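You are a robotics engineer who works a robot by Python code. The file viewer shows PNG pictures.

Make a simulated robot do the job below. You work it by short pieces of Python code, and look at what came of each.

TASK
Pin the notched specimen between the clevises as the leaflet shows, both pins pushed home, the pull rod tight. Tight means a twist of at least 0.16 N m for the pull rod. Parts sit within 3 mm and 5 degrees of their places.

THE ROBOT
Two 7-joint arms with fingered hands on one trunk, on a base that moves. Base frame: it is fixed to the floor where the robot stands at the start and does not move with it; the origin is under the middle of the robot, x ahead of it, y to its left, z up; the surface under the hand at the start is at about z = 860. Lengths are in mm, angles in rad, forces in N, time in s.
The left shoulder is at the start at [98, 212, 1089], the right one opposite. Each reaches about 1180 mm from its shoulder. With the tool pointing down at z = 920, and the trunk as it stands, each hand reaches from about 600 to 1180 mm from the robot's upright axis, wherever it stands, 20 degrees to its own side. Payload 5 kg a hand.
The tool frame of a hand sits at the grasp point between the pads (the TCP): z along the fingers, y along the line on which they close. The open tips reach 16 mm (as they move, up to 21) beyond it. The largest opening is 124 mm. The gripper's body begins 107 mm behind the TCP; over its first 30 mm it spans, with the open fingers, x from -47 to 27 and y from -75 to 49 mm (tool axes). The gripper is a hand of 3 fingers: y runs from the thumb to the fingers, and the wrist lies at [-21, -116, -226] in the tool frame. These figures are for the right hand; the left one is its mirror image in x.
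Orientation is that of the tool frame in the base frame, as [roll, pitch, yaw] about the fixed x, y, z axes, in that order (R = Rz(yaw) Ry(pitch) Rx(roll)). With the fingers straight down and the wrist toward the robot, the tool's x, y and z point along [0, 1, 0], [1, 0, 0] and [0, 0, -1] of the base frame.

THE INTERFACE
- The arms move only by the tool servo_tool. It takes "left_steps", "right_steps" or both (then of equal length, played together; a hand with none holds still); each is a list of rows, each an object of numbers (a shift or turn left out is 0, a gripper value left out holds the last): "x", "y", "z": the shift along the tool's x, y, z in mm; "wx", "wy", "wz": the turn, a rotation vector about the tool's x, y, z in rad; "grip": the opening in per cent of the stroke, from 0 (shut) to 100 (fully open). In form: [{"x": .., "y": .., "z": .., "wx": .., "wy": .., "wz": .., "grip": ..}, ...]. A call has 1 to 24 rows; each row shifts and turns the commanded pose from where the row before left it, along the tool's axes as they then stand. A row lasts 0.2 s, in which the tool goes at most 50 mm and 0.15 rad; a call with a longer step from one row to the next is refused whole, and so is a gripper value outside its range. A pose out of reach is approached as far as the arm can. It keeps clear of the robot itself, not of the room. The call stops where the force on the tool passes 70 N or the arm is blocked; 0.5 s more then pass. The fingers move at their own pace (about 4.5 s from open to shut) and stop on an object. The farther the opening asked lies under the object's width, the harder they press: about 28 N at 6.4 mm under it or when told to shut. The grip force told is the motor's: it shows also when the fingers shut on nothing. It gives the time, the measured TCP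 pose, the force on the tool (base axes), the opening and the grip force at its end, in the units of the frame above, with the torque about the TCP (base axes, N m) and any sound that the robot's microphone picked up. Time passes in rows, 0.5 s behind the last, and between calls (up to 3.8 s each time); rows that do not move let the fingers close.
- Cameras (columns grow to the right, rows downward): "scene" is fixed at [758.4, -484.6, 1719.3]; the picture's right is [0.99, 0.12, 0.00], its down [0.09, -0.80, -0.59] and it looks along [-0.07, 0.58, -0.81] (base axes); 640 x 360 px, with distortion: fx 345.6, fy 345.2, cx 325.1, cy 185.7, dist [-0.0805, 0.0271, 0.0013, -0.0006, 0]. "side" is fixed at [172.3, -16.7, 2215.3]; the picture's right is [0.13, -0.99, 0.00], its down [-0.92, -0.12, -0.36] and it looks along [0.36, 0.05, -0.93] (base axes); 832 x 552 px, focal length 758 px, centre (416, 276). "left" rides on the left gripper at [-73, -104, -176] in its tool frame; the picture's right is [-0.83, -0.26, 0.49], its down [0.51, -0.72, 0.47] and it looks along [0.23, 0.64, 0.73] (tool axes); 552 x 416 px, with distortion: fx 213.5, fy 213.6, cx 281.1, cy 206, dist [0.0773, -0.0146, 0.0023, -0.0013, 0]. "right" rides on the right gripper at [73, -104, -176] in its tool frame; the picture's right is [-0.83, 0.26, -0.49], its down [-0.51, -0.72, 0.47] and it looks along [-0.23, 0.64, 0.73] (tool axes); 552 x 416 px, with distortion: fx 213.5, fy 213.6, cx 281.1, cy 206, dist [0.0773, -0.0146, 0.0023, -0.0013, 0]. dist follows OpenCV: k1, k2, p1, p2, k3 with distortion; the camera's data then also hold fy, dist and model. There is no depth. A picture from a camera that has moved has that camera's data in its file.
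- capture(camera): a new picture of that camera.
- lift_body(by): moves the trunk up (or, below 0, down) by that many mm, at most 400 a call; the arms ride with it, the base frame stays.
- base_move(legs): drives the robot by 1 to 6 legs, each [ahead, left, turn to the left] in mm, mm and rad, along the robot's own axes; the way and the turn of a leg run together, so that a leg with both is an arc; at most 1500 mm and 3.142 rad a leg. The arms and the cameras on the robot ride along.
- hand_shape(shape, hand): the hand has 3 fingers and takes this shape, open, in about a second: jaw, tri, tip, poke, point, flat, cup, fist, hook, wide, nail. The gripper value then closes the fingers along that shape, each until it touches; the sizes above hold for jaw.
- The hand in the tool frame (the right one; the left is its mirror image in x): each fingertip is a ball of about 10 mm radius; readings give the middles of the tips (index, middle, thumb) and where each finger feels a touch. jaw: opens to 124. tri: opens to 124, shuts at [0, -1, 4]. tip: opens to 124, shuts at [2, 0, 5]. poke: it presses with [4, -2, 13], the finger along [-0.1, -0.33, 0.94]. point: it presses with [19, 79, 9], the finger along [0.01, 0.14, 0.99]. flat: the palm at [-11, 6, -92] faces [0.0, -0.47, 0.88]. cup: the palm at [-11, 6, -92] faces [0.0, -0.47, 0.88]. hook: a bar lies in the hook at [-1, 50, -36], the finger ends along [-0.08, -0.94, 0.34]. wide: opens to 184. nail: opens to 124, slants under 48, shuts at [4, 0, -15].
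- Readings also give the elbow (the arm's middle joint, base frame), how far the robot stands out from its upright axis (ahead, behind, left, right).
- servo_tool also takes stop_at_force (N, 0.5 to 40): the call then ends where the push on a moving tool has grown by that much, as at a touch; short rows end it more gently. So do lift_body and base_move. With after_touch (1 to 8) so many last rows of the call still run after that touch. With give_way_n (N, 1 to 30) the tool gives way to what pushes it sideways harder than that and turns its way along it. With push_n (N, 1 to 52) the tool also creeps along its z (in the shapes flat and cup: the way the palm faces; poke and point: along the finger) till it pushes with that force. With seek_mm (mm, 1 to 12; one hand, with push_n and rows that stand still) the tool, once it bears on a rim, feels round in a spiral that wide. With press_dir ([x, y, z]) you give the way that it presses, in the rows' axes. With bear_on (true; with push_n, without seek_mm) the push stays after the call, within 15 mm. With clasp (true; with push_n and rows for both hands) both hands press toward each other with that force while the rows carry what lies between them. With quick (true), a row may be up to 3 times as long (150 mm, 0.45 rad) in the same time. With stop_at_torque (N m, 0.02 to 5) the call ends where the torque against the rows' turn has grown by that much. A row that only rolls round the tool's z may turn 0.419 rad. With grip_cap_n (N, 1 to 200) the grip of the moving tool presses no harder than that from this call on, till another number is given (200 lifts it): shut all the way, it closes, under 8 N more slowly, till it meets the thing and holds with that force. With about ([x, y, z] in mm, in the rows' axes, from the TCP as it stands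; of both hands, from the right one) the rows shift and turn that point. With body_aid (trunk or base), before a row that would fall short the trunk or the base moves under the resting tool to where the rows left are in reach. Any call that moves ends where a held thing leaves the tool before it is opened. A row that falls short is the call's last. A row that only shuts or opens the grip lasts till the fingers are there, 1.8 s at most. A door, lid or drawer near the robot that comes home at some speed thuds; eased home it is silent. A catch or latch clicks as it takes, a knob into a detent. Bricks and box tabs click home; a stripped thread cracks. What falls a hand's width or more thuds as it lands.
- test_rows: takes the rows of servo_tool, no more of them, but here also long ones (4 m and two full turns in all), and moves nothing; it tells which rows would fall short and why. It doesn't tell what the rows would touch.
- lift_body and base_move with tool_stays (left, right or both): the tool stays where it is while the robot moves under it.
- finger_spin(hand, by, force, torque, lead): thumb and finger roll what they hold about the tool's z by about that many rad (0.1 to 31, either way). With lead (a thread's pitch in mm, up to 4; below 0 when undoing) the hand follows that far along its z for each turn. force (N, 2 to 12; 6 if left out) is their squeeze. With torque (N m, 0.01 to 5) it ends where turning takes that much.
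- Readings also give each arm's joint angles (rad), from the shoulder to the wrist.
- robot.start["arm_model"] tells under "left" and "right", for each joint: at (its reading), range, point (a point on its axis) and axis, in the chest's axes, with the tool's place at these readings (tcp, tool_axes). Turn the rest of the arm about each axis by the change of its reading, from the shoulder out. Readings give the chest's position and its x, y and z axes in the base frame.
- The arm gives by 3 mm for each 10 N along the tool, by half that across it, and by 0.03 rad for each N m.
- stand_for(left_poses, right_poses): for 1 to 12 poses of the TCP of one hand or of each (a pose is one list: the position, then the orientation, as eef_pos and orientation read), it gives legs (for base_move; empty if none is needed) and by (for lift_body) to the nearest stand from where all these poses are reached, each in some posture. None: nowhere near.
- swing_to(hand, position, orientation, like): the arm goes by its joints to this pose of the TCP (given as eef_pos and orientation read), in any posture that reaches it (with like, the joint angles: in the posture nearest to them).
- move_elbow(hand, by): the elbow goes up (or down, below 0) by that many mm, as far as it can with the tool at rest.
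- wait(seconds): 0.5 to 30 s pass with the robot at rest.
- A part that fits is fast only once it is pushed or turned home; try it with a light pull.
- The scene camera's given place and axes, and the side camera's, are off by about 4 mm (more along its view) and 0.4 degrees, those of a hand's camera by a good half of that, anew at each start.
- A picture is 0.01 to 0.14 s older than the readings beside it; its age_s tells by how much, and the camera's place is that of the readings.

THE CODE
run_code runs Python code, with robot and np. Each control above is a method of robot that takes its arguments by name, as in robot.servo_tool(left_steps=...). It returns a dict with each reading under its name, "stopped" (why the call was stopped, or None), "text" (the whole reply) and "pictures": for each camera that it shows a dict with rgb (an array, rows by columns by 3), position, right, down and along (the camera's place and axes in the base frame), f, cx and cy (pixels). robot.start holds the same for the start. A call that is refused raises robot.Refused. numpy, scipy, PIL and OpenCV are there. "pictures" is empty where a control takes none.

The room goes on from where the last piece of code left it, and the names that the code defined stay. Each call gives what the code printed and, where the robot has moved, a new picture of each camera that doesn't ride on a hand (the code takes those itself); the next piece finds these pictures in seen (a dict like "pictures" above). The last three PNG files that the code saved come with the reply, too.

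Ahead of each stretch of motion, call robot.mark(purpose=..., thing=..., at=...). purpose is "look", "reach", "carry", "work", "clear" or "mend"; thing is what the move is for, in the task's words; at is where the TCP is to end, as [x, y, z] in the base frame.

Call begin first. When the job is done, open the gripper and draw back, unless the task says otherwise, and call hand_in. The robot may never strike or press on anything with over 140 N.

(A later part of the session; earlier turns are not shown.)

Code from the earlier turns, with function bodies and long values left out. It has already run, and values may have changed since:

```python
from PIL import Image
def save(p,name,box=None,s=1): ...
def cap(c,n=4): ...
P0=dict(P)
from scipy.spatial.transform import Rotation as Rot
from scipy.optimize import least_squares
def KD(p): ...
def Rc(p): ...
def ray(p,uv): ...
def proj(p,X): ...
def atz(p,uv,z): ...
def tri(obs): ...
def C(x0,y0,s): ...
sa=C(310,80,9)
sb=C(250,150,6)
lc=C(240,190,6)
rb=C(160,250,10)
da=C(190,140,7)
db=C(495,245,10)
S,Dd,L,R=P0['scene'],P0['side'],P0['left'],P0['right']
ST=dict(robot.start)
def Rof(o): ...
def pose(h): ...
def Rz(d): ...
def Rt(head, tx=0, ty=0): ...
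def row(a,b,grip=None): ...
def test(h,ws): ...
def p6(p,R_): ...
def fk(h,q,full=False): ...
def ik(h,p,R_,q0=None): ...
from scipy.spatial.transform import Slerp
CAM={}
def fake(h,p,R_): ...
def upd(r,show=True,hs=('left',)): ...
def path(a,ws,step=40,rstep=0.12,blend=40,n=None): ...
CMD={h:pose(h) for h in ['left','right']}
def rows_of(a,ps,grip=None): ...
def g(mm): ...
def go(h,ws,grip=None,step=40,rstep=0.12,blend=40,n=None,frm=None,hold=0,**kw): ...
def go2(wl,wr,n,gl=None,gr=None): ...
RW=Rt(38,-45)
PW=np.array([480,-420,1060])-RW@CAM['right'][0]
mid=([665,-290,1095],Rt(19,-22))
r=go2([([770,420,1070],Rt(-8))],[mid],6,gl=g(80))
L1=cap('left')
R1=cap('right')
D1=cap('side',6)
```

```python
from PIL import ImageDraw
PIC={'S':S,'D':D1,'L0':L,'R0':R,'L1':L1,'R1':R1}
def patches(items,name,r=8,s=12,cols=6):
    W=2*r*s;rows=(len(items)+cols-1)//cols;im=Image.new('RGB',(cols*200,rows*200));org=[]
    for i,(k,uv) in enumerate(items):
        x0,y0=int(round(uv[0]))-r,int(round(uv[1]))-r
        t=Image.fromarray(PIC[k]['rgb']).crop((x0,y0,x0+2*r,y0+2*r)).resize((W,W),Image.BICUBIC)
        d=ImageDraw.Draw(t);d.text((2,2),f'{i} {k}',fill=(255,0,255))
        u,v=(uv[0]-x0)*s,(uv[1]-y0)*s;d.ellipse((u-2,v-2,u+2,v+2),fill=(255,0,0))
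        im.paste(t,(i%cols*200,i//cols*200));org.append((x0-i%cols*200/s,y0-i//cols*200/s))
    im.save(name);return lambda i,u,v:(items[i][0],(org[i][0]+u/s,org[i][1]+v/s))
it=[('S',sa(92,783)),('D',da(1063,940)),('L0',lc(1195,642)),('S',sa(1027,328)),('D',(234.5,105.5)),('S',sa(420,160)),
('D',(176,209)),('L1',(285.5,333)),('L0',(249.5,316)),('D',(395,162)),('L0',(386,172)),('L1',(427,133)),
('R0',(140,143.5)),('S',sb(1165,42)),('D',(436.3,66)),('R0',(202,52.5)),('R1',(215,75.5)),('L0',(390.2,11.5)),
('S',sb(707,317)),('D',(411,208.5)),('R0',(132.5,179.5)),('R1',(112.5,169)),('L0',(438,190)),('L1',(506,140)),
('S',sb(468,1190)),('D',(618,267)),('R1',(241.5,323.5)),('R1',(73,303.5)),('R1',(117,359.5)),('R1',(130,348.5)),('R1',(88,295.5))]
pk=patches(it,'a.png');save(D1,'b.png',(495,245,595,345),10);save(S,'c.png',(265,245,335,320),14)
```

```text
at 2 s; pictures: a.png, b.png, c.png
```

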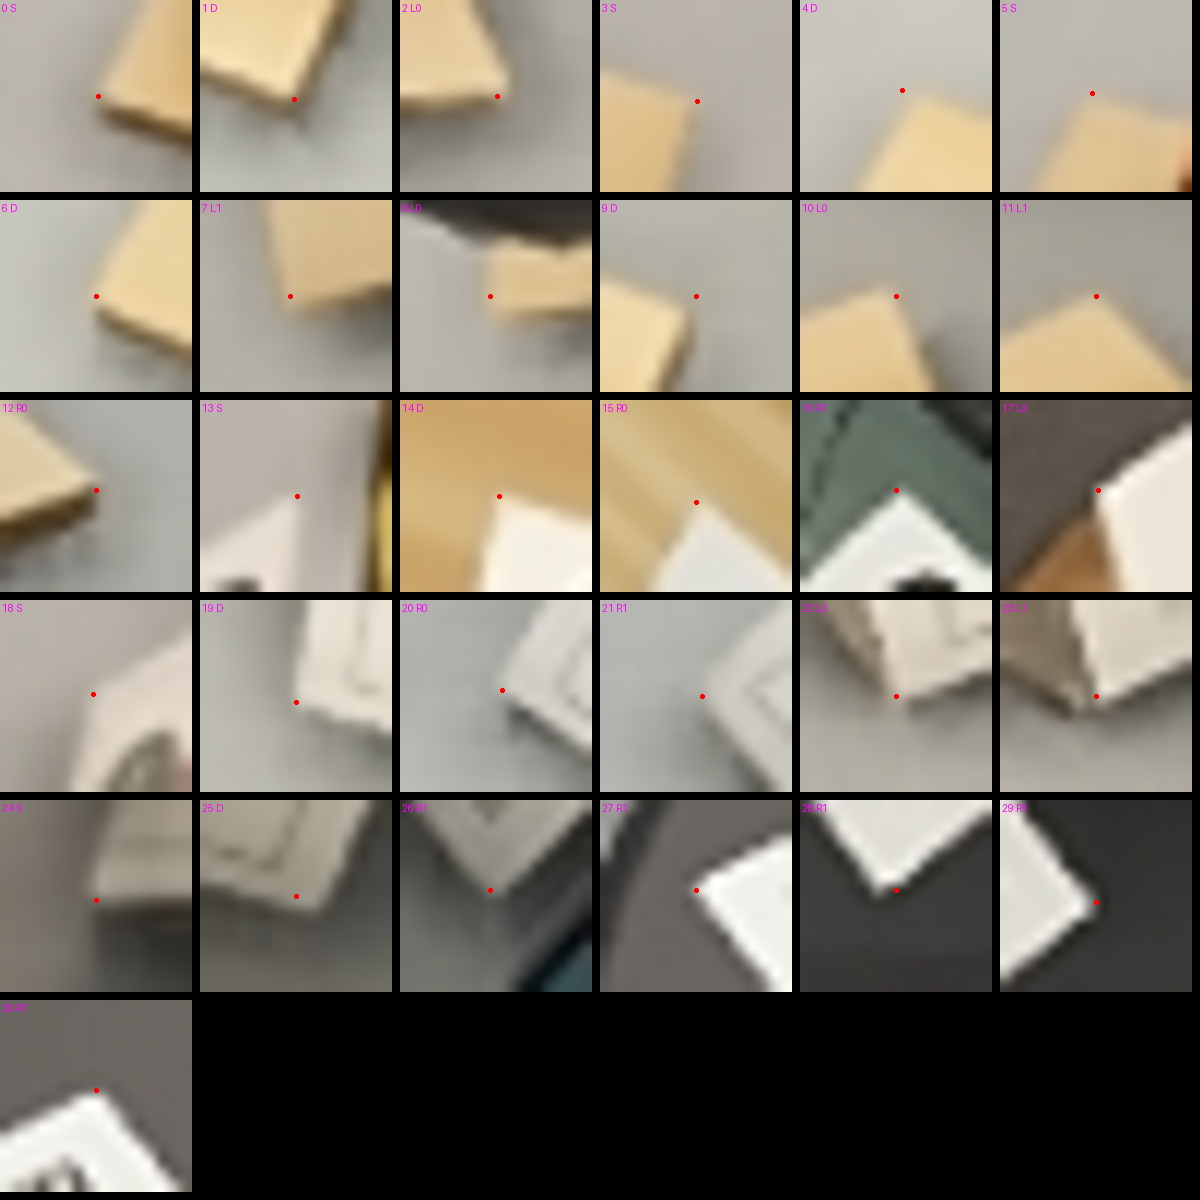

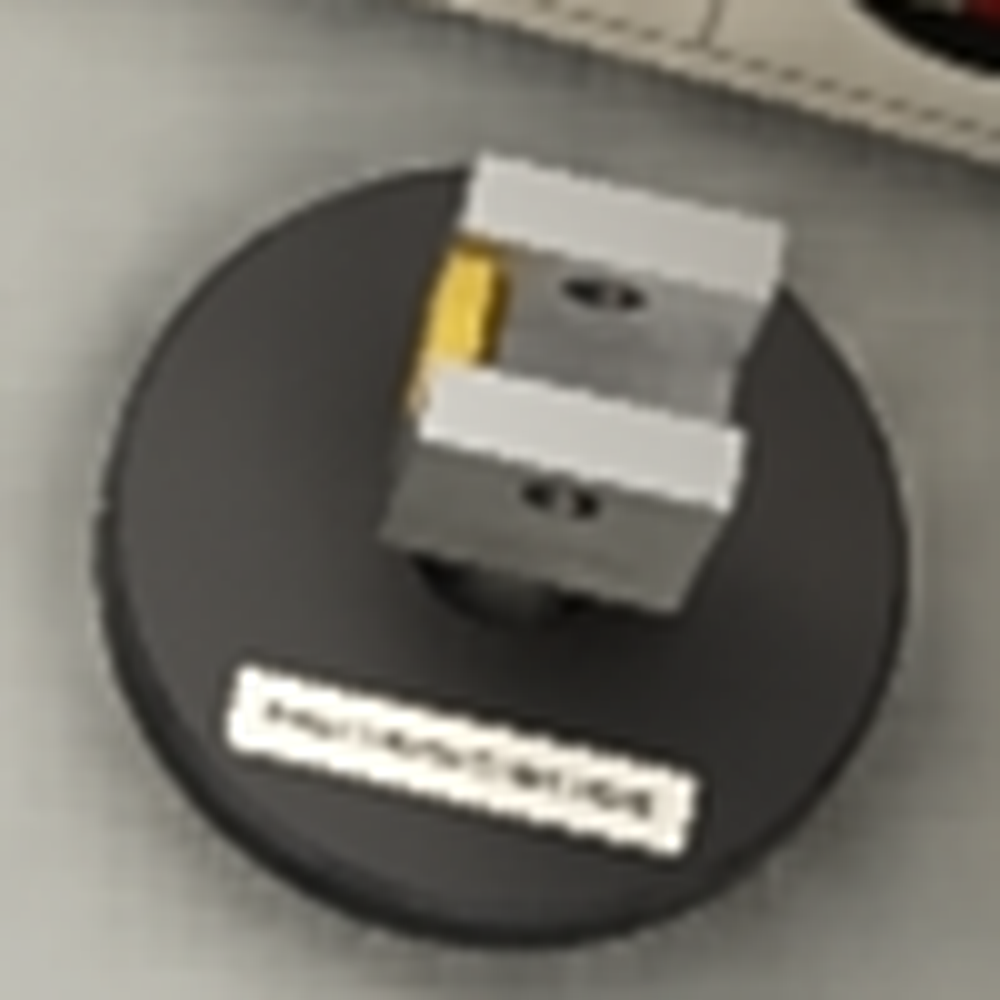

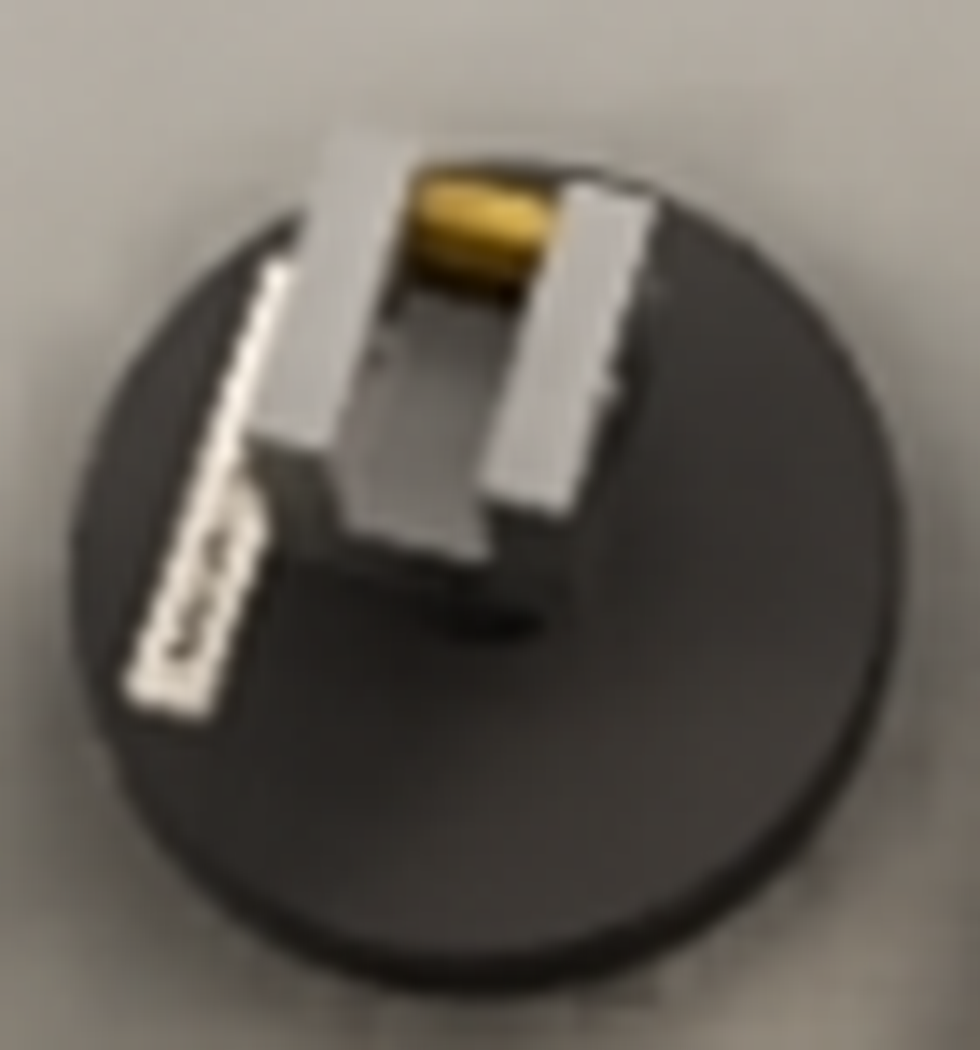

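```python
sc=C(265,245,14); l1=C(265,205,10); r1=C(110,220,10); d1=C(185,140,10)
V0={'lc':[663,-192,997,-6],'cd':[26,26,12.4,47,31,14], # half depth, half width, half slot, height, slot depth, hole below top
'uc':[769,361,937,46],'ud':[26,26,52],'sp':[805,450,950,-14],'sd':[12,37,66],'bd':[800,320,882,-14],'bdd':[110,160],'lab':[-52,9,42,895],
'tl':[970,54,1132],'bl':[820,78,879],'br':[747,-329,878],'rod':[845,382,963],'studh':[15]}
def loc(o,v): return np.array(o[:3])+Rz(o[3])@np.array(v,float)
def LC(i,j,k=0): # i: -2 front,-1 front inner,1 back inner,2 back ; j: +1 left,-1 right,0 mid ; k 0 top,1 bottom,2 slot floor,3 hole
    return lambda V:loc(V['lc'],[np.sign(i)*(V['cd'][0] if abs(i)==2 else V['cd'][2]),j*V['cd'][1],-[0,V['cd'][3],V['cd'][4],V['cd'][5]][k]])
def BX(o,d,i,j,k=0): return lambda V:loc(V[o],[i*V[d][0],j*V[d][1],-V[d][2] if k else 0])
def LAB(i,j): return lambda V:loc([V['lc'][0],V['lc'][1],V['lab'][3],V['lc'][3]],[V['lab'][0]+i*V['lab'][1],j*V['lab'][2],0])
def PT(n): return lambda V:np.array(V[n])
OBS=[]
def add(n,f,*obs):
    for k,uv in obs: OBS.append((n,f,k,np.array(uv,float)))
add('fl',LC(-2,1),('D',db(418,437)),('R0',rb(482,457)),('R1',r1(216,265)))
add('fr',LC(-2,-1),('D',db(729,508)),('R0',rb(770,640)),('S',sc(244,430)),('R1',r1(529,621)))
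add('fil',LC(-1,1),('D',db(436,364)),('R0',rb(537,371)),('R1',r1(348,206)))
add('fir',LC(-1,-1),('D',db(746,432)),('R0',rb(818,547)),('S',sc(330,451)),('R1',r1(656,544)))
add('bil',LC(1,1),('D',db(464,227)),('R0',rb(627,228)),('S',sc(571,181)),('R1',r1(552,137)))
add('bir',LC(1,-1),('D',db(772,297)),('R0',rb(888,402)),('S',sc(481,493)),('R1',r1(833,443)))
add('bl_',LC(2,1),('D',db(482,154)),('R0',rb(675,153)),('S',sc(656,203)),('R1',r1(648,94)))
add('br_',LC(2,-1),('D',db(788,222)),('S',sc(570,516)),('R1',r1(922,389)))
add('flb',LC(-2,1,1),('D',db(380,541)),('R0',rb(406,514)),('R1',r1(84,548)))
add('frb',LC(-2,-1,1),('D',db(679,612)),('R0',rb(667,678)),('R1',r1(365,892)))
add('floor',LC(-1,-1,2),('R1',r1(547,719)),('S',sc(343,526)))
add('floor2',LC(1,-1,2),('R1',r1(727,600)),('S',sc(490,564)))
add('fh',LC(-2,0,3),('D',db(560,498)),('R0',rb(603,560)),('R1',r1(332,513)))
add('bh',LC(1,0,3),('D',db(603,293)),('R0',rb(733,333)),('R1',r1(652,355)))
add('lab',LAB(-1,1),('D',db(224,745)),('R0',rb(166,660)),pk(27,694,888))
add('lab',LAB(-1,-1),('D',db(682,856)),('R0',rb(568,901)),pk(28,882,898),('S',sc(122,697)))
add('lab',LAB(1,-1),('D',db(699,774)),('R0',rb(613,815)),pk(29,1098,907),('S',sc(208,721)))
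add('lab',LAB(1,1),('D',db(244,665)),('R0',rb(224,577)),pk(30,98,1087))
add('uc',BX('uc','ud',-1,-1),('S',sa(427,422)),('D',d1(920,632)),('L0',lc(487,431)),('L1',l1(1160,387)))
add('uc',BX('uc','ud',-1,1),('S',sa(325,356)),('D',d1(685,803)),('L0',lc(432,612)),('L1',l1(1127,786)))
add('uc',BX('uc','ud',1,-1),('S',sa(535,356)),('D',d1(752,433)),('L0',lc(343,386)),('L1',l1(768,350)))
add('uc',BX('uc','ud',1,1),('S',sa(432,288)),('D',d1(516,601)),('L0',lc(285,548)),('L1',l1(720,708)))
add('ucb',BX('uc','ud',-1,1,1),('D',d1(738,912)),('L1',l1(1194,859)),('L0',lc(496,637)))
add('ucb',BX('uc','ud',-1,-1,1),('D',d1(960,752)),('L0',lc(543,480)))
add('stud',lambda V:loc(V['uc'],[0,0,V['studh'][0]]),('L1',l1(906,520)),('L0',lc(364,478)),('D',d1(703,585)))
add('sp',BX('sp','sd',-1,-1),('S',sa(486,220)),('D',d1(437,469)),('L1',l1(526,625)))
add('sp',BX('sp','sd',1,-1),('S',sa(545,233)),('D',d1(494,357)),('L1',l1(484,479)))
add('sp',BX('sp','sd',1,1),('S',sa(603,115)),('D',d1(175,230)),('L1',l1(72,634)))
add('sp',BX('sp','sd',-1,1),('S',sa(547,103)))
add('spb',BX('sp','sd',-1,-1,1),('L1',l1(680,738)))
add('spb',BX('sp','sd',1,-1,1),('L1',l1(642,610)))
add('bd',BX('bd','bdd',-1,-1),pk(0,96,101),pk(1,295,102),pk(2,511,92))
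add('bd',BX('bd','bdd',1,1),pk(3,698,95),pk(4,916,91))
add('bd',BX('bd','bdd',-1,1),pk(5,1089,96),pk(6,91,301),pk(7,287,308),pk(8,489,314))
add('bd',BX('bd','bdd',1,-1),pk(9,689,313),pk(10,891,285),pk(11,1100,291),pk(12,98,485))
add('tl',PT('tl'),pk(13,300,490),pk(14,499,494),pk(15,702,502),pk(16,900,488),pk(17,1096,489))
add('bl',PT('bl'),pk(18,92,694),pk(19,297,705),pk(20,500,690),pk(21,700,694),pk(22,897,702),pk(23,1099,700))
add('br',PT('br'),pk(24,88,904),pk(25,317,911),pk(26,490,898))
add('rod',PT('rod'),('S',sa(652,280)),('L0',lc(225,290)),('L1',l1(480,177)),('D',d1(665,176)))
def corr(k,V=None):
    V=V or VV;p=dict(PIC[k]);e=np.array(V['cam'+k[0]])+(np.array(V['n'+k]) if 'n'+k in V else 0);M=Rc(p)
    p['position']=p['position']+M.T@e[:3];M=Rot.from_rotvec(np.radians(e[3:])).as_matrix()@M;p['right'],p['down'],p['along']=M;return p
PRI=[]
def BA(show=True):
    global VV
    V=dict(V0)
    for k in set(o[2] for o in OBS):
        V.setdefault('cam'+k[0],[0]*6)
        if k[0] in 'LR': V.setdefault('n'+k,[0]*6)
    keys=list(V);sz=[len(V[k]) for k in keys];ix=np.r_[0,np.cumsum(sz)]
    un=lambda x:{k:x[ix[i]:ix[i+1]] for i,k in enumerate(keys)}
    ks=sorted(set(o[2] for o in OBS));grp={k:[o for o in OBS if o[2]==k] for k in ks}
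    def f(x):
        V=un(x);r=[]
        for k in ks: r.append(((proj(corr(k,V),[o[1](V) for o in grp[k]])-np.array([o[3] for o in grp[k]]))/0.3).ravel())
        for k in keys:
            if k.startswith('cam'): r.append(V[k]/(np.array([3,3,5,.3,.3,.3]) if k[3] in 'SD' else np.array([1.5,1.5,2.2,.2,.2,.2])))
            if k[0]=='n' and k[1] in 'LR': r.append(V[k]/np.array([.4,.4,.4,.1,.1,.1]))
        for p in PRI: r.append(np.atleast_1d(p(V)))
        return np.concatenate(r)
    s=least_squares(f,np.concatenate([np.array(V[k],float) for k in keys]),loss='soft_l1',f_scale=2,max_nfev=15);VV=un(s.x);sd=un(np.sqrt(np.diag(np.linalg.pinv(s.jac.T@s.jac))))
    for k in keys: V0[k]=list(VV[k])
    for k in keys:
        if show is True or k in show: print(k,VV[k],'+-',sd[k])
    o=[o for k in ks for o in grp[k]];e=s.fun[:2*len(o)].reshape(-1,2)*.3;print('rms',e.std(),[(a[0],a[2],b.round(1)) for a,b in zip(o,e) if np.linalg.norm(b)>.8])
BA()
```

```text
lc [ 662.93 -193.14  995.47   -6.8 ] +- [1.37 1.28 1.48 0.18]
cd [27.42 26.82 12.56 47.82 31.51 13.83] +- [0.16 0.12 0.13 1.17 0.86 0.42]
uc [767.37 361.99 936.41  46.68] +- [1.75 1.69 2.11 0.28]
ud [26.48 26.48 52.08] +- [0.21 0.19 1.  ]
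sp [805.14 449.27 950.17 -14.37] +- [2.01 2.12 2.62 0.57]
sd [12.   37.13 66.16] +- [0.29 0.54 2.64]
bd [802.88 320.65 883.17 -12.59] +- [12.31  3.34  2.96  1.46]
bdd [109.61 160.58] +- [7.74 7.76]
lab [-47.77   7.87  42.02 896.06] +- [0.37 0.16 0.22 1.94]
tl [ 969.54   53.94 1131.79] +- [1.79 1.4  1.56]
bl [819.63  78.21 878.36] +- [1.81 1.47 2.45]
br [ 746.57 -329.29  877.76] +- [1.78 1.65 2.7 ]
rod [844.58 382.24 962.75] +- [2.07 1.91 2.66]
studh [14.88] +- [0.98]
camS [ 0.1  -0.08  0.03  0.08  0.    0.11] +- [2.19 2.   2.46 0.13 0.15 0.16]
camR [ 0.79 -0.47 -0.2  -0.02 -0.08 -0.07] +- [1.29 1.15 1.38 0.14 0.13 0.12]
nR0 [ 0.13 -0.   -0.07  0.16  0.01  0.08] +- [0.38 0.39 0.38 0.11 0.08 0.09]
nR1 [ 0.5  -0.37 -0.09 -0.16 -0.02 -0.1 ] +- [0.45 0.45 0.38 0.11 0.08 0.1 ]
camD [-0.16 -0.11  0.68  0.18 -0.03 -0.13] +- [2.45 2.53 3.13 0.12 0.11 0.12]
camL [-0.37 -0.09 -0.71  0.36 -0.42  0.14] +- [1.28 1.34 1.54 0.21 0.2  0.14]
nL0 [-0.24 -0.01 -0.22  0.14  0.06  0.05] +- [0.41 0.38 0.4  0.1  0.09 0.09]
nL1 [-0.06 -0.06 -0.35 -0.02 -0.22 -0.01] +- [0.39 0.39 0.44 0.09 0.12 0.09]
rms 3.565941098577089 [('flb', 'D', array([-0.3, -1.2])), ('frb', 'D', array([-0.3, -1.2])), ('uc', 'D', array([ 0.3, -0.8])), ('uc', 'D', array([ 1.1, -0.5])), ('stud', 'D', array([ 0.5, -0.7])), ('sp', 'D', array([-2.6,  0.2])), ('bd', 'D', array([0.3, 0.9])), ('bd', 'D', array([ 0.4, 24.4])), ('bd', 'D', array([12.6, 12.8])), ('bd', 'D', array([-10.5,  14.8])), ('bl', 'D', array([ 0.1, -0.9])), ('br', 'D', array([-0.5, -0.6])), ('rod', 'D', array([ 0.9, -0.3])), ('bd', 'L0', array([2.6, 1.6])), ('bd', 'L0', array([13. ,  7.1])), ('bd', 'L0', array([ 2.1, 14.6])), ('bl', 'L0', array([ 0. , -1.2])), ('rod', 'L0', array([-0.3, -0.9])), ('sp', 'L1', array([-0.2,  0.8])), ('sp', 'L1', array([-0.7,  1.2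])), ('spb', 'L1', array([-1.2, -0. ])), ('spb', 'L1', array([-1.9, -1. ])), ('bd', 'L1', array([20.6,  7.4])), ('bd', 'L1', array([ 8.3, 14.1])), ('bl', 'L1', array([ 0.2, -1.6])), ('rod', 'L1', array([-0. , -1.1])), ('frb', 'R0', array([ 0.6, -0.7])), ('lab', 'R0', array([-0.2,  1.2])), ('bd', 'R0', array([-18.7,   3.6])), ('tl', 'R0', array([ 0.8, -0.2])), ('bl', 'R0', array([ 0.4, -0.9])), ('bl_', 'R1', array([0.7, 0.5])), ('flb', 'R1', array([ 0.6, -2.2])), ('frb', 'R1', array([ 1.6, -2.4])), ('floor', 'R1', array([ 0.8, -1.2])), ('floor2', 'R1', array([ 0.8, -1. ])), ('lab', 'R1', array([-3. , -0.4])), ('lab', 'R1', array([-1.3,  0.5])), ('lab', 'R1', array([-0.7, -0.9])), ('bl', 'R1', array([-0.6, -1.9])), ('br', 'R1', array([ 0.9, -1.1])), ('uc', 'S', array([ 0.3, -1.6])), ('uc', 'S', array([ 0.2, -1. ])), ('sp', 'S', array([0.5, 0.9])), ('bd', 'S', array([-1. , -0.5])), ('bd', 'S', array([-15.9,   0.6])), ('bd', 'S', array([-7.4,  4.6])), ('tl', 'S', array([ 0.7, -0.5])), ('bl', 'S', array([ 0.6, -0.8])), ('br', 'S', array([ 0.1, -0.8]))]
at 2 s; pictures: none, as the robot has not moved
```

```python
OBS[:]=[o for o in OBS if o[0]!='bd' and not(o[0]=='sp' and o[2]=='D' and o[3][0]<205)]
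del V0['bd'],V0['bdd']
for n,ob in {'b1':(pk(0,96,101),pk(1,295,102),pk(2,511,92)),'b2':(pk(3,698,95),pk(4,916,91)),'b3':(pk(5,1089,96),pk(6,91,301),pk(7,287,308),pk(8,489,314)),'b4':(pk(9,689,313),pk(10,891,285),pk(11,1100,291),pk(12,98,485))}.items():
    V0[n]=list(tri([(PIC[k],uv) for k,uv in ob])[0]);add(n,PT(n),*ob)
BA(show=[]);BA()
```

```text
rms 0.2209561503526401 [('uc', 'S', array([ 0.3, -1. ]))]
lc [ 665.27 -192.39  992.56   -7.26] +- [1.3  1.23 1.32 0.16]
cd [27.11 26.99 12.57 53.36 33.73 13.6 ] +- [0.14 0.11 0.11 0.51 0.45 0.38]
uc [772.44 366.45 931.03  47.32] +- [1.6  1.58 1.91 0.24]
ud [27.02 26.9  51.08] +- [0.19 0.16 0.91]
sp [809.21 451.99 951.06 -15.63] +- [1.8  1.84 2.11 0.4 ]
sd [11.49 37.07 71.04] +- [0.22 0.35 1.3 ]
lab [-46.11   7.34  42.4  888.23] +- [0.3  0.11 0.18 1.61]
tl [ 972.33   54.32 1130.34] +- [1.56 1.29 1.44]
bl [824.5   80.48 870.02] +- [1.54 1.33 1.84]
br [ 750.36 -330.28  868.19] +- [1.63 1.47 2.  ]
rod [850.06 387.56 957.06] +- [1.83 1.69 2.11]
studh [14.31] +- [0.77]
camS [-0.62 -0.05 -3.21  0.11 -0.27  0.16] +- [2.   1.73 2.3  0.11 0.13 0.14]
camR [ 1.1  -0.44  2.53  0.01  0.02 -0.29] +- [1.28 1.08 1.41 0.12 0.12 0.12]
nR0 [-0.26  0.09  0.24  0.03 -0.01 -0.02] +- [0.39 0.39 0.4  0.08 0.08 0.08]
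nR1 [ 0.35 -0.12 -0.16 -0.02  0.01 -0.04] +- [0.4  0.39 0.38 0.08 0.08 0.08]
camD [ 0.94  0.2   1.78  0.07  0.08 -0.29] +- [2.28 2.31 3.1  0.1  0.1  0.11]
camL [-0.99  0.76  0.55  0.18  0.02 -0.01] +- [1.26 1.35 1.47 0.16 0.14 0.12]
nL0 [0.01 0.07 0.21 0.05 0.03 0.05] +- [0.37 0.38 0.38 0.08 0.08 0.08]
nL1 [-0.07 -0.02 -0.19 -0.01 -0.02 -0.06] +- [0.37 0.38 0.38 0.08 0.08 0.08]
b1 [667.98 192.06 875.79] +- [1.49 1.39 2.09]
b2 [1008.6   470.26  879.04] +- [2.41 2.26 3.01]
b3 [760.46 536.27 878.87] +- [1.96 2.29 2.89]
b4 [916.36 125.99 877.82] +- [1.73 1.42 1.99]
rms 0.2209561503526401 [('uc', 'S', array([ 0.3, -1. ]))]
at 2 s; pictures: none, as the robot has not moved
```

```python
robot.mark(purpose='reach',thing='notched specimen',at=[809,452,938])
r=go2([([809,451,985],Rt(-15.6))],[(PW,RW)],6,gl=g(52))
PIC['L2']=cap('left');PIC['R2']=cap('right');FT={'L2':(pose('left'),ST['left_fingertips'])}
save(PIC['L2'],'a.png',(230,190,400,330),7);save(PIC['R2'],'b.png',s=2);save(PIC['R2'],'c.png',(105,140,195,230),11)
```

```text
t 3.7 stopped: None
left [808.8 450.4 984.6] rpy [-179.79    0.11   74.2 ] F [0.3, -0.2, 0.1] T [-0.03, 0.02, -0.01] open 49.5 gf 0.1
right [ 680.8 -356.  1010.5] rpy [135.16  -0.34 128.17] F [-0.8, -0.4, 0.1] T [0.0, 0.04, -0.04] open 123.9 gf 0.0
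  left joints allow a turn about the tool's z of: [2.443, -3.142]
  right joints allow a turn about the tool's z of: [0.0, -2.967]
at 4 s; pictures: scene, side, a.png, b.png, c.png
```

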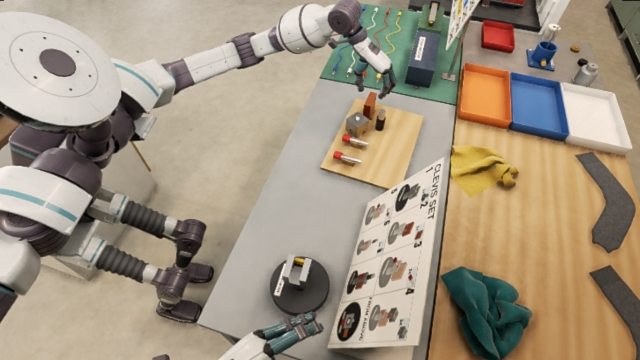

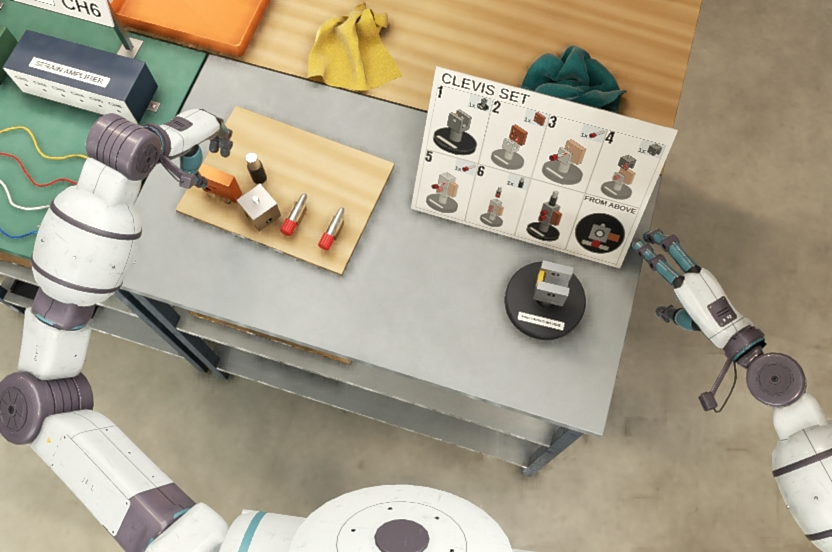

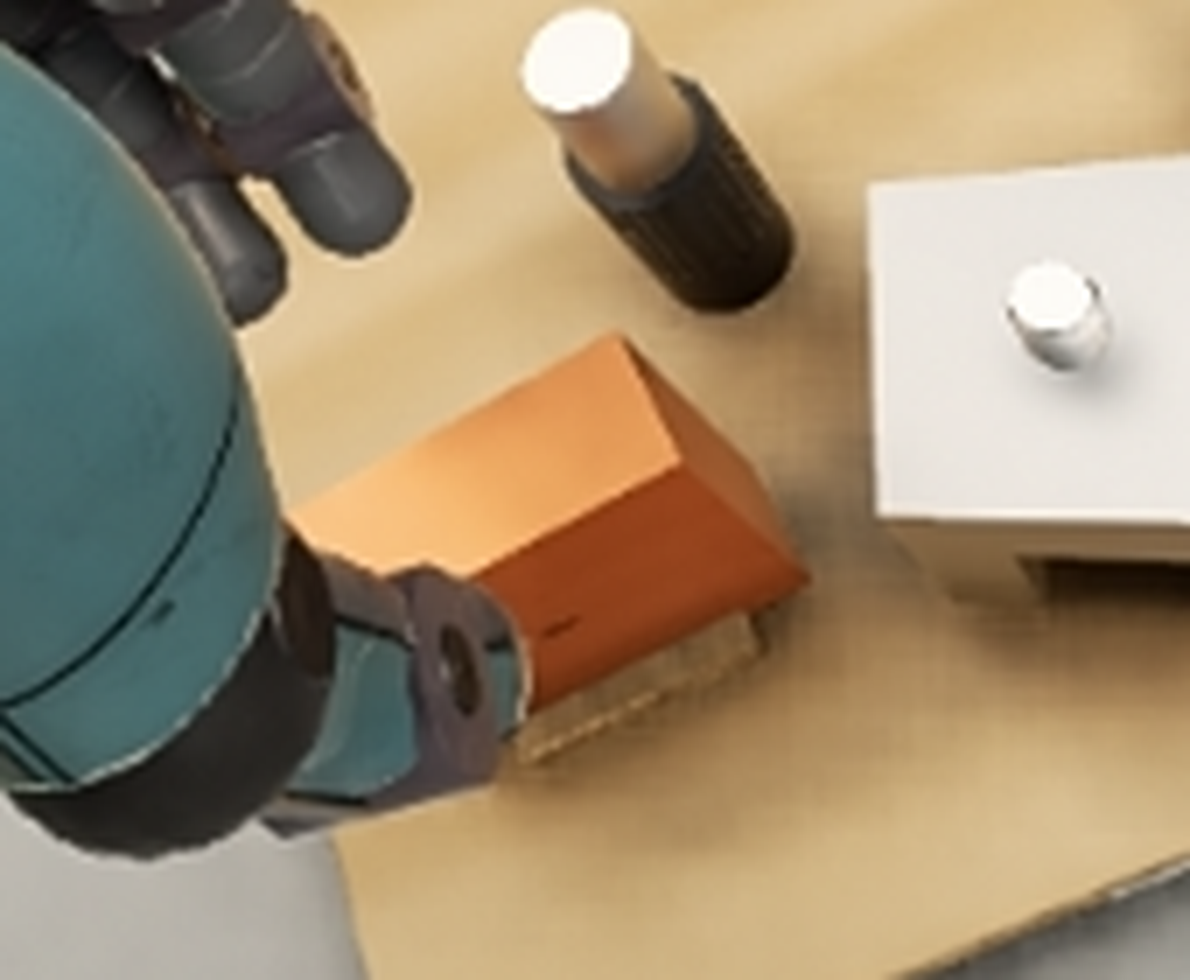

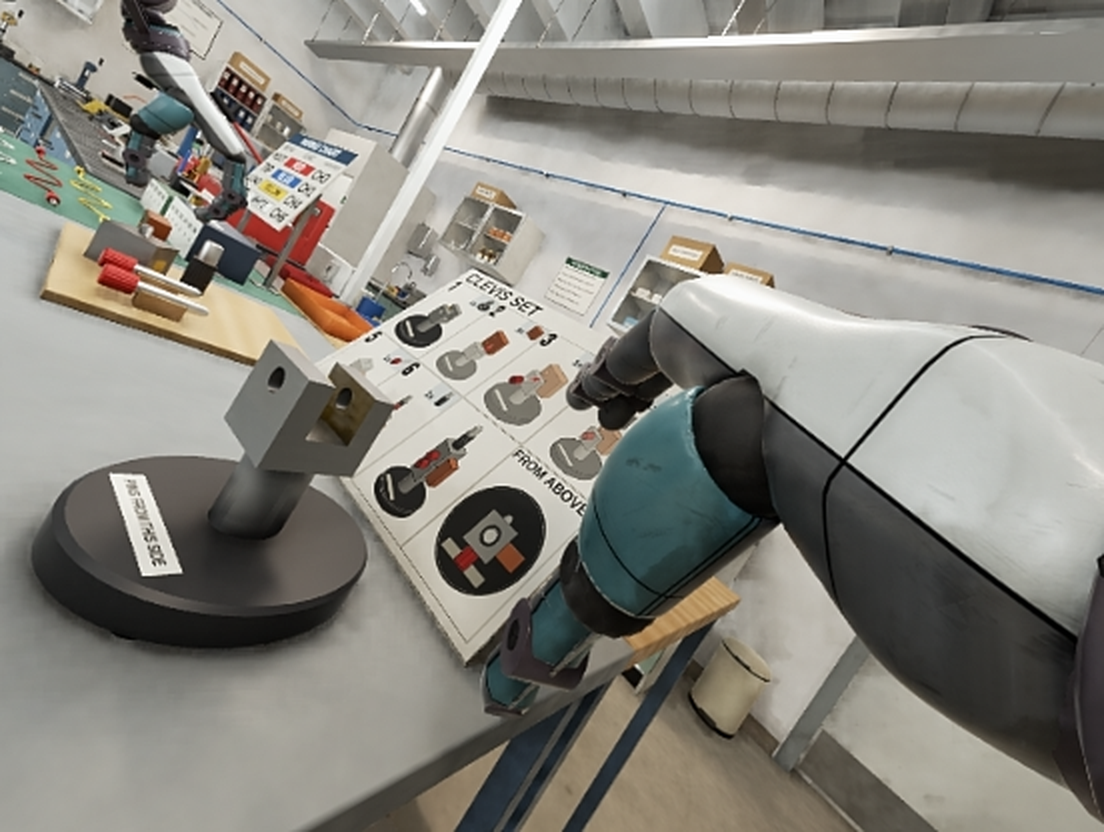

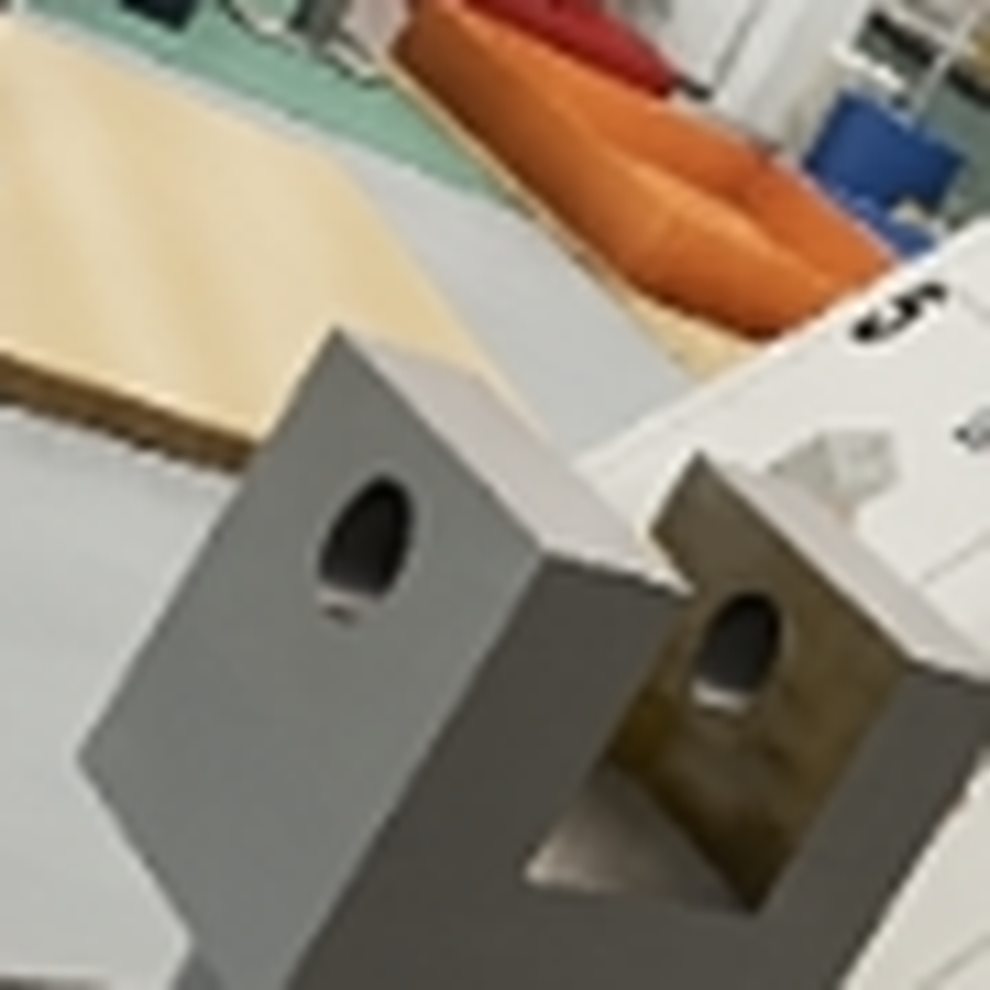

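```python
l2=C(230,190,7);r2=C(105,140,11)
add('sp',BX('sp','sd',-1,-1),('L2',l2(681,460)));add('sp',BX('sp','sd',1,-1),('L2',l2(620,330)));add('sp',BX('sp','sd',1,1),('L2',l2(283,511)));add('spb',BX('sp','sd',-1,-1,1),('L2',l2(811,581)))
add('uc',BX('uc','ud',1,-1),('L2',l2(868,184)));add('uc',BX('uc','ud',1,1),('L2',l2(877,517)));add('ucb',BX('uc','ud',1,1,1),('L2',l2(953,602)))
add('stud',lambda V:loc(V['uc'],[0,0,V['studh'][0]]),('L2',l2(1051,295)));add('rod',PT('rod'),('L2',l2(577,60)))
for n,f,uv in [('fl',LC(-2,1),(336,323)),('fr',LC(-2,-1),(545,550)),('fir',LC(-1,-1),(692,594)),('bil',LC(1,1),(698,450)),('bir',LC(1,-1),(916,659)),('flb',LC(-2,1,1),(76,762)),('floor',LC(-1,-1,2),(521,881)),('floor2',LC(1,-1,2),(759,914)),('fh',LC(-2,0,3),(364,547)),('bh',LC(1,0,3),(738,654))]: add(n,f,('R2',r2(*uv)))
add('lab',LAB(-1,1),('R2',(54,236.6)));add('lab',LAB(-1,-1),('R2',(70.7,288.2)));add('lab',LAB(1,-1),('R2',(91.2,286.5)));add('lab',LAB(1,1),('R2',(71.8,237.2)))
BA()
def over(k,X,name,box,s,lines=()):
    p=corr(k);im=Image.fromarray(p['rgb']).crop(box);im=im.resize((im.width*s,im.height*s),Image.LANCZOS);d=ImageDraw.Draw(im)
    if len(X):
      for u,v in (proj(p,X)-box[:2])*s: d.ellipse((u-2.5,v-2.5,u+2.5,v+2.5),fill=(0,255,0))
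    for l in lines: d.line([tuple(x) for x in (proj(p,l)-box[:2])*s],fill=(0,255,255))
    im.save(name)
def circ(c,n,r):
    n=np.array(n,float);n/=np.linalg.norm(n);a=np.cross(n,[.3,.5,.8]);a/=np.linalg.norm(a);b=np.cross(n,a);return [np.array(c)+r*(np.cos(t)*a+np.sin(t)*b) for t in np.linspace(0,2*np.pi,33)]
(p,R_),ft=FT['L2'];T=[p+R_@f for f in ft]
over('L2',T,'a.png',(230,190,330,320),8,[circ(t,t-PIC['L2']['position'],10) for t in T]);save(PIC['L2'],'b.png',s=2)
```

```text
lc [ 665.82 -193.18  991.57   -7.23] +- [0.96 1.09 1.07 0.13]
cd [27.1  27.03 12.66 53.92 33.6  13.82] +- [0.12 0.1  0.09 0.36 0.28 0.24]
uc [773.26 367.18 929.08  47.39] +- [1.29 1.36 1.53 0.21]
ud [27.07 27.09 51.78] +- [0.15 0.14 0.79]
sp [810.15 450.88 948.57 -16.39] +- [1.49 1.66 1.75 0.51]
sd [11.6  34.64 71.4 ] +- [0.17 0.75 1.05]
lab [-46.38   7.25  42.47 887.02] +- [0.23 0.08 0.16 1.13]
tl [ 973.72   54.31 1128.94] +- [1.2  1.13 1.19]
bl [825.51  80.48 867.77] +- [1.15 1.19 1.41]
br [ 751.03 -331.41  866.79] +- [1.26 1.3  1.72]
rod [851.62 388.61 954.73] +- [1.49 1.42 1.66]
studh [14.5] +- [0.61]
camS [ 0.   -0.4  -3.86  0.21 -0.27  0.13] +- [1.89 1.71 2.28 0.11 0.12 0.12]
camR [ 1.5  -0.18  3.31  0.03  0.04 -0.22] +- [1.3  0.97 1.3  0.11 0.11 0.09]
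nR0 [-0.23 -0.    0.29  0.02 -0.01 -0.05] +- [0.38 0.38 0.4  0.08 0.07 0.08]
nR1 [ 0.53  0.04 -0.33  0.04  0.03 -0.05] +- [0.4  0.35 0.37 0.07 0.07 0.07]
camD [ 1.46 -0.57 -0.2   0.11  0.09 -0.27] +- [2.3  2.3  2.92 0.1  0.09 0.1 ]
camL [-0.81  1.1   1.59  0.18  0.03  0.  ] +- [1.13 1.37 1.33 0.14 0.13 0.11]
nL0 [-0.03  0.07  0.22  0.06  0.03  0.05] +- [0.37 0.38 0.38 0.08 0.07 0.08]
nL1 [-0.22  0.08 -0.08  0.01  0.01 -0.1 ] +- [0.37 0.36 0.36 0.07 0.07 0.08]
b1 [668.61 192.28 873.43] +- [1.2  1.25 1.78]
b2 [1010.58  471.82  875.63] +- [2.06 2.01 2.71]
b3 [761.62 538.14 875.47] +- [1.68 2.   2.61]
b4 [917.56 126.15 875.69] +- [1.33 1.25 1.59]
nL2 [ 0.19 -0.08 -0.08 -0.02 -0.03  0.04] +- [0.37 0.36 0.38 0.09 0.09 0.09]
nR2 [-0.13 -0.06  0.12 -0.06 -0.01  0.05] +- [0.36 0.38 0.39 0.09 0.08 0.09]
rms 0.3489469161368452 [('sp', 'L1', array([ 2.5, -1.4])), ('sp', 'L2', array([-3. ,  1.3])), ('uc', 'S', array([ 0.2, -1.2])), ('sp', 'S', array([-0.2,  1.1]))]
at 4 s; pictures: a.png, b.png
```

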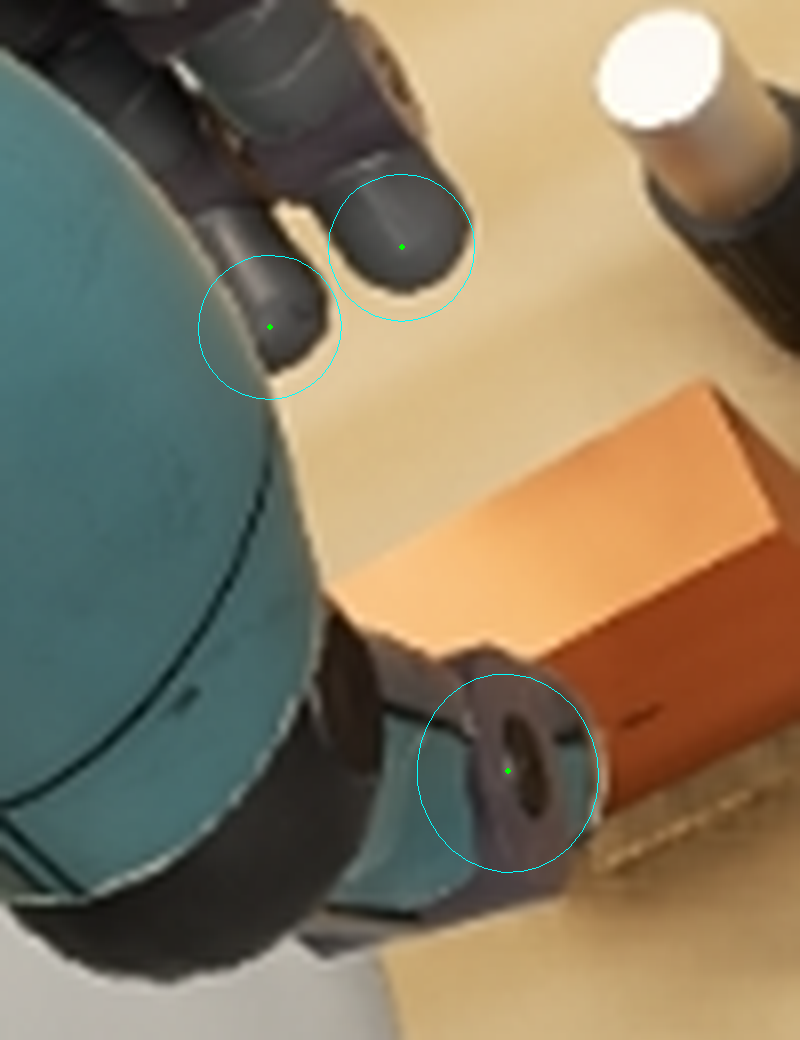

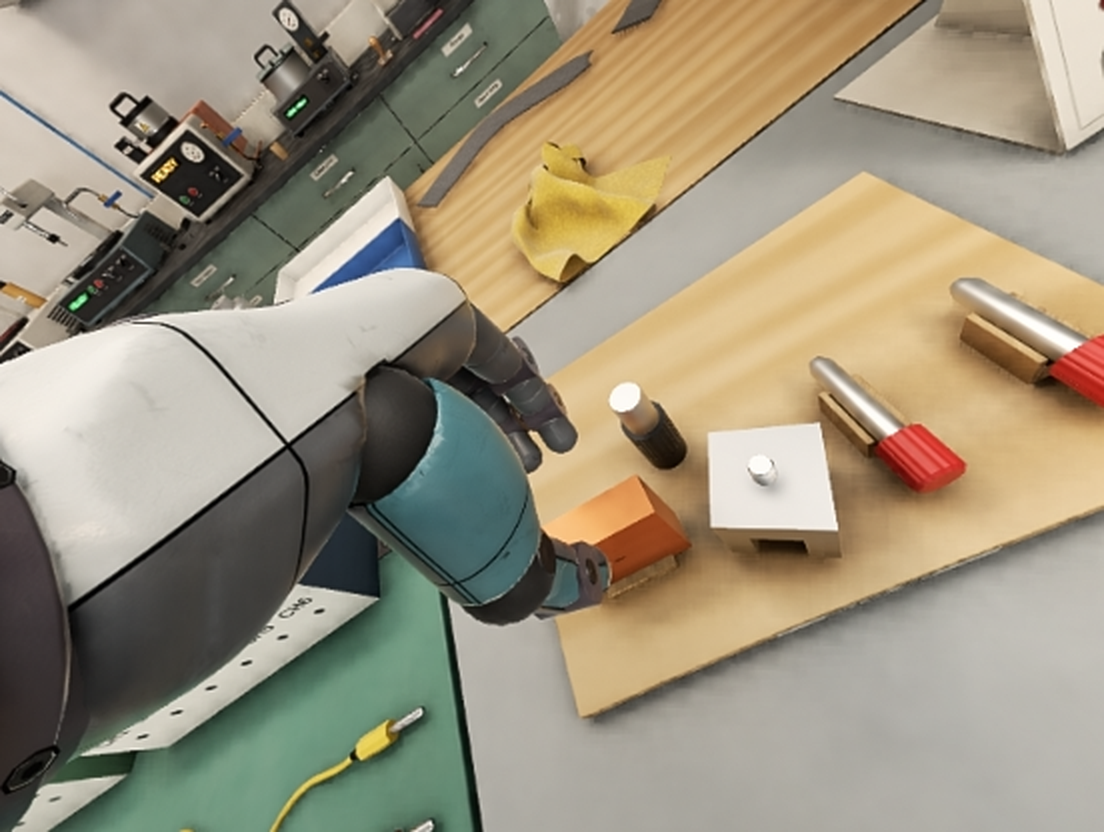

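```python
OBS[:]=[o for o in OBS if not(o[0]=='sp' and o[2]=='L2' and o[3][0]<275)]
add('uc',BX('uc','ud',-1,-1),('L2',(410.1,211.3)));add('uc',BX('uc','ud',-1,1),('L2',(419.2,265)));add('b4',PT('b4'),('L2',(432,85.5)));add('b3',PT('b3'),('L2',(290,357.8)))
BA(show=['sp','sd','lc','uc','camL'])
sp=VV['sp']
go('left',[([sp[0],sp[1],sp[2]-12],Rt(sp[3]))],step=20)
r=robot.servo_tool(left_steps=[{'grip':0}]);upd(r);print(ST['left_fingertips'])
PIC['L3']=cap('left');save(PIC['L3'],'a.png',(230,190,400,330),7)
```

```text
lc [ 665.86 -193.05  991.5    -7.23] +- [0.96 1.06 1.06 0.13]
uc [772.93 367.16 929.66  47.45] +- [1.27 1.34 1.45 0.19]
sp [810.39 453.57 948.22 -15.68] +- [1.45 1.52 1.66 0.36]
sd [11.62 37.24 71.38] +- [0.16 0.33 1.02]
camL [-0.85  1.01  1.65  0.21  0.02  0.01] +- [1.13 1.35 1.32 0.14 0.13 0.11]
rms 0.2250552511033222 [('uc', 'S', array([ 0.1, -1.2]))]
t 5.0 stopped: None
left [811.4 454.2 936.1] rpy [179.68  -0.11  74.66] F [-0.3, 0.8, -0.1] T [-0.04, -0.03, 0.04] open 49.5 gf 0.1
  left joints allow a turn about the tool's z of: [2.793, -3.142]
  err [ 1.01  0.63 -0.12] [ 0.02 -0.34  0.33]
t 6.8 stopped: None
left [811.6 454.3 935.6] rpy [179.62  -0.06  74.77] F [0.4, -0.3, -0.9] T [-0.01, -0.01, 0.03] open 17.6 gf 28.0
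  left_mean force: [0.48, -0.15, 0.07]
  left_touch: [[-9.2, 9.6, 5.5], [16.4, 10.6, 5.3], [-1.0, -14.1, 2.3]]
  right_mean force: [0.01, 0.01, 0.01]
  left joints allow a turn about the tool's z of: [2.793, -3.142]
[[-9.8, 16.3, 5.1], [15.7, 16.9, 5.2], [-0.6, -21.8, 3.1]]
at 7 s; pictures: scene, side, a.png
```

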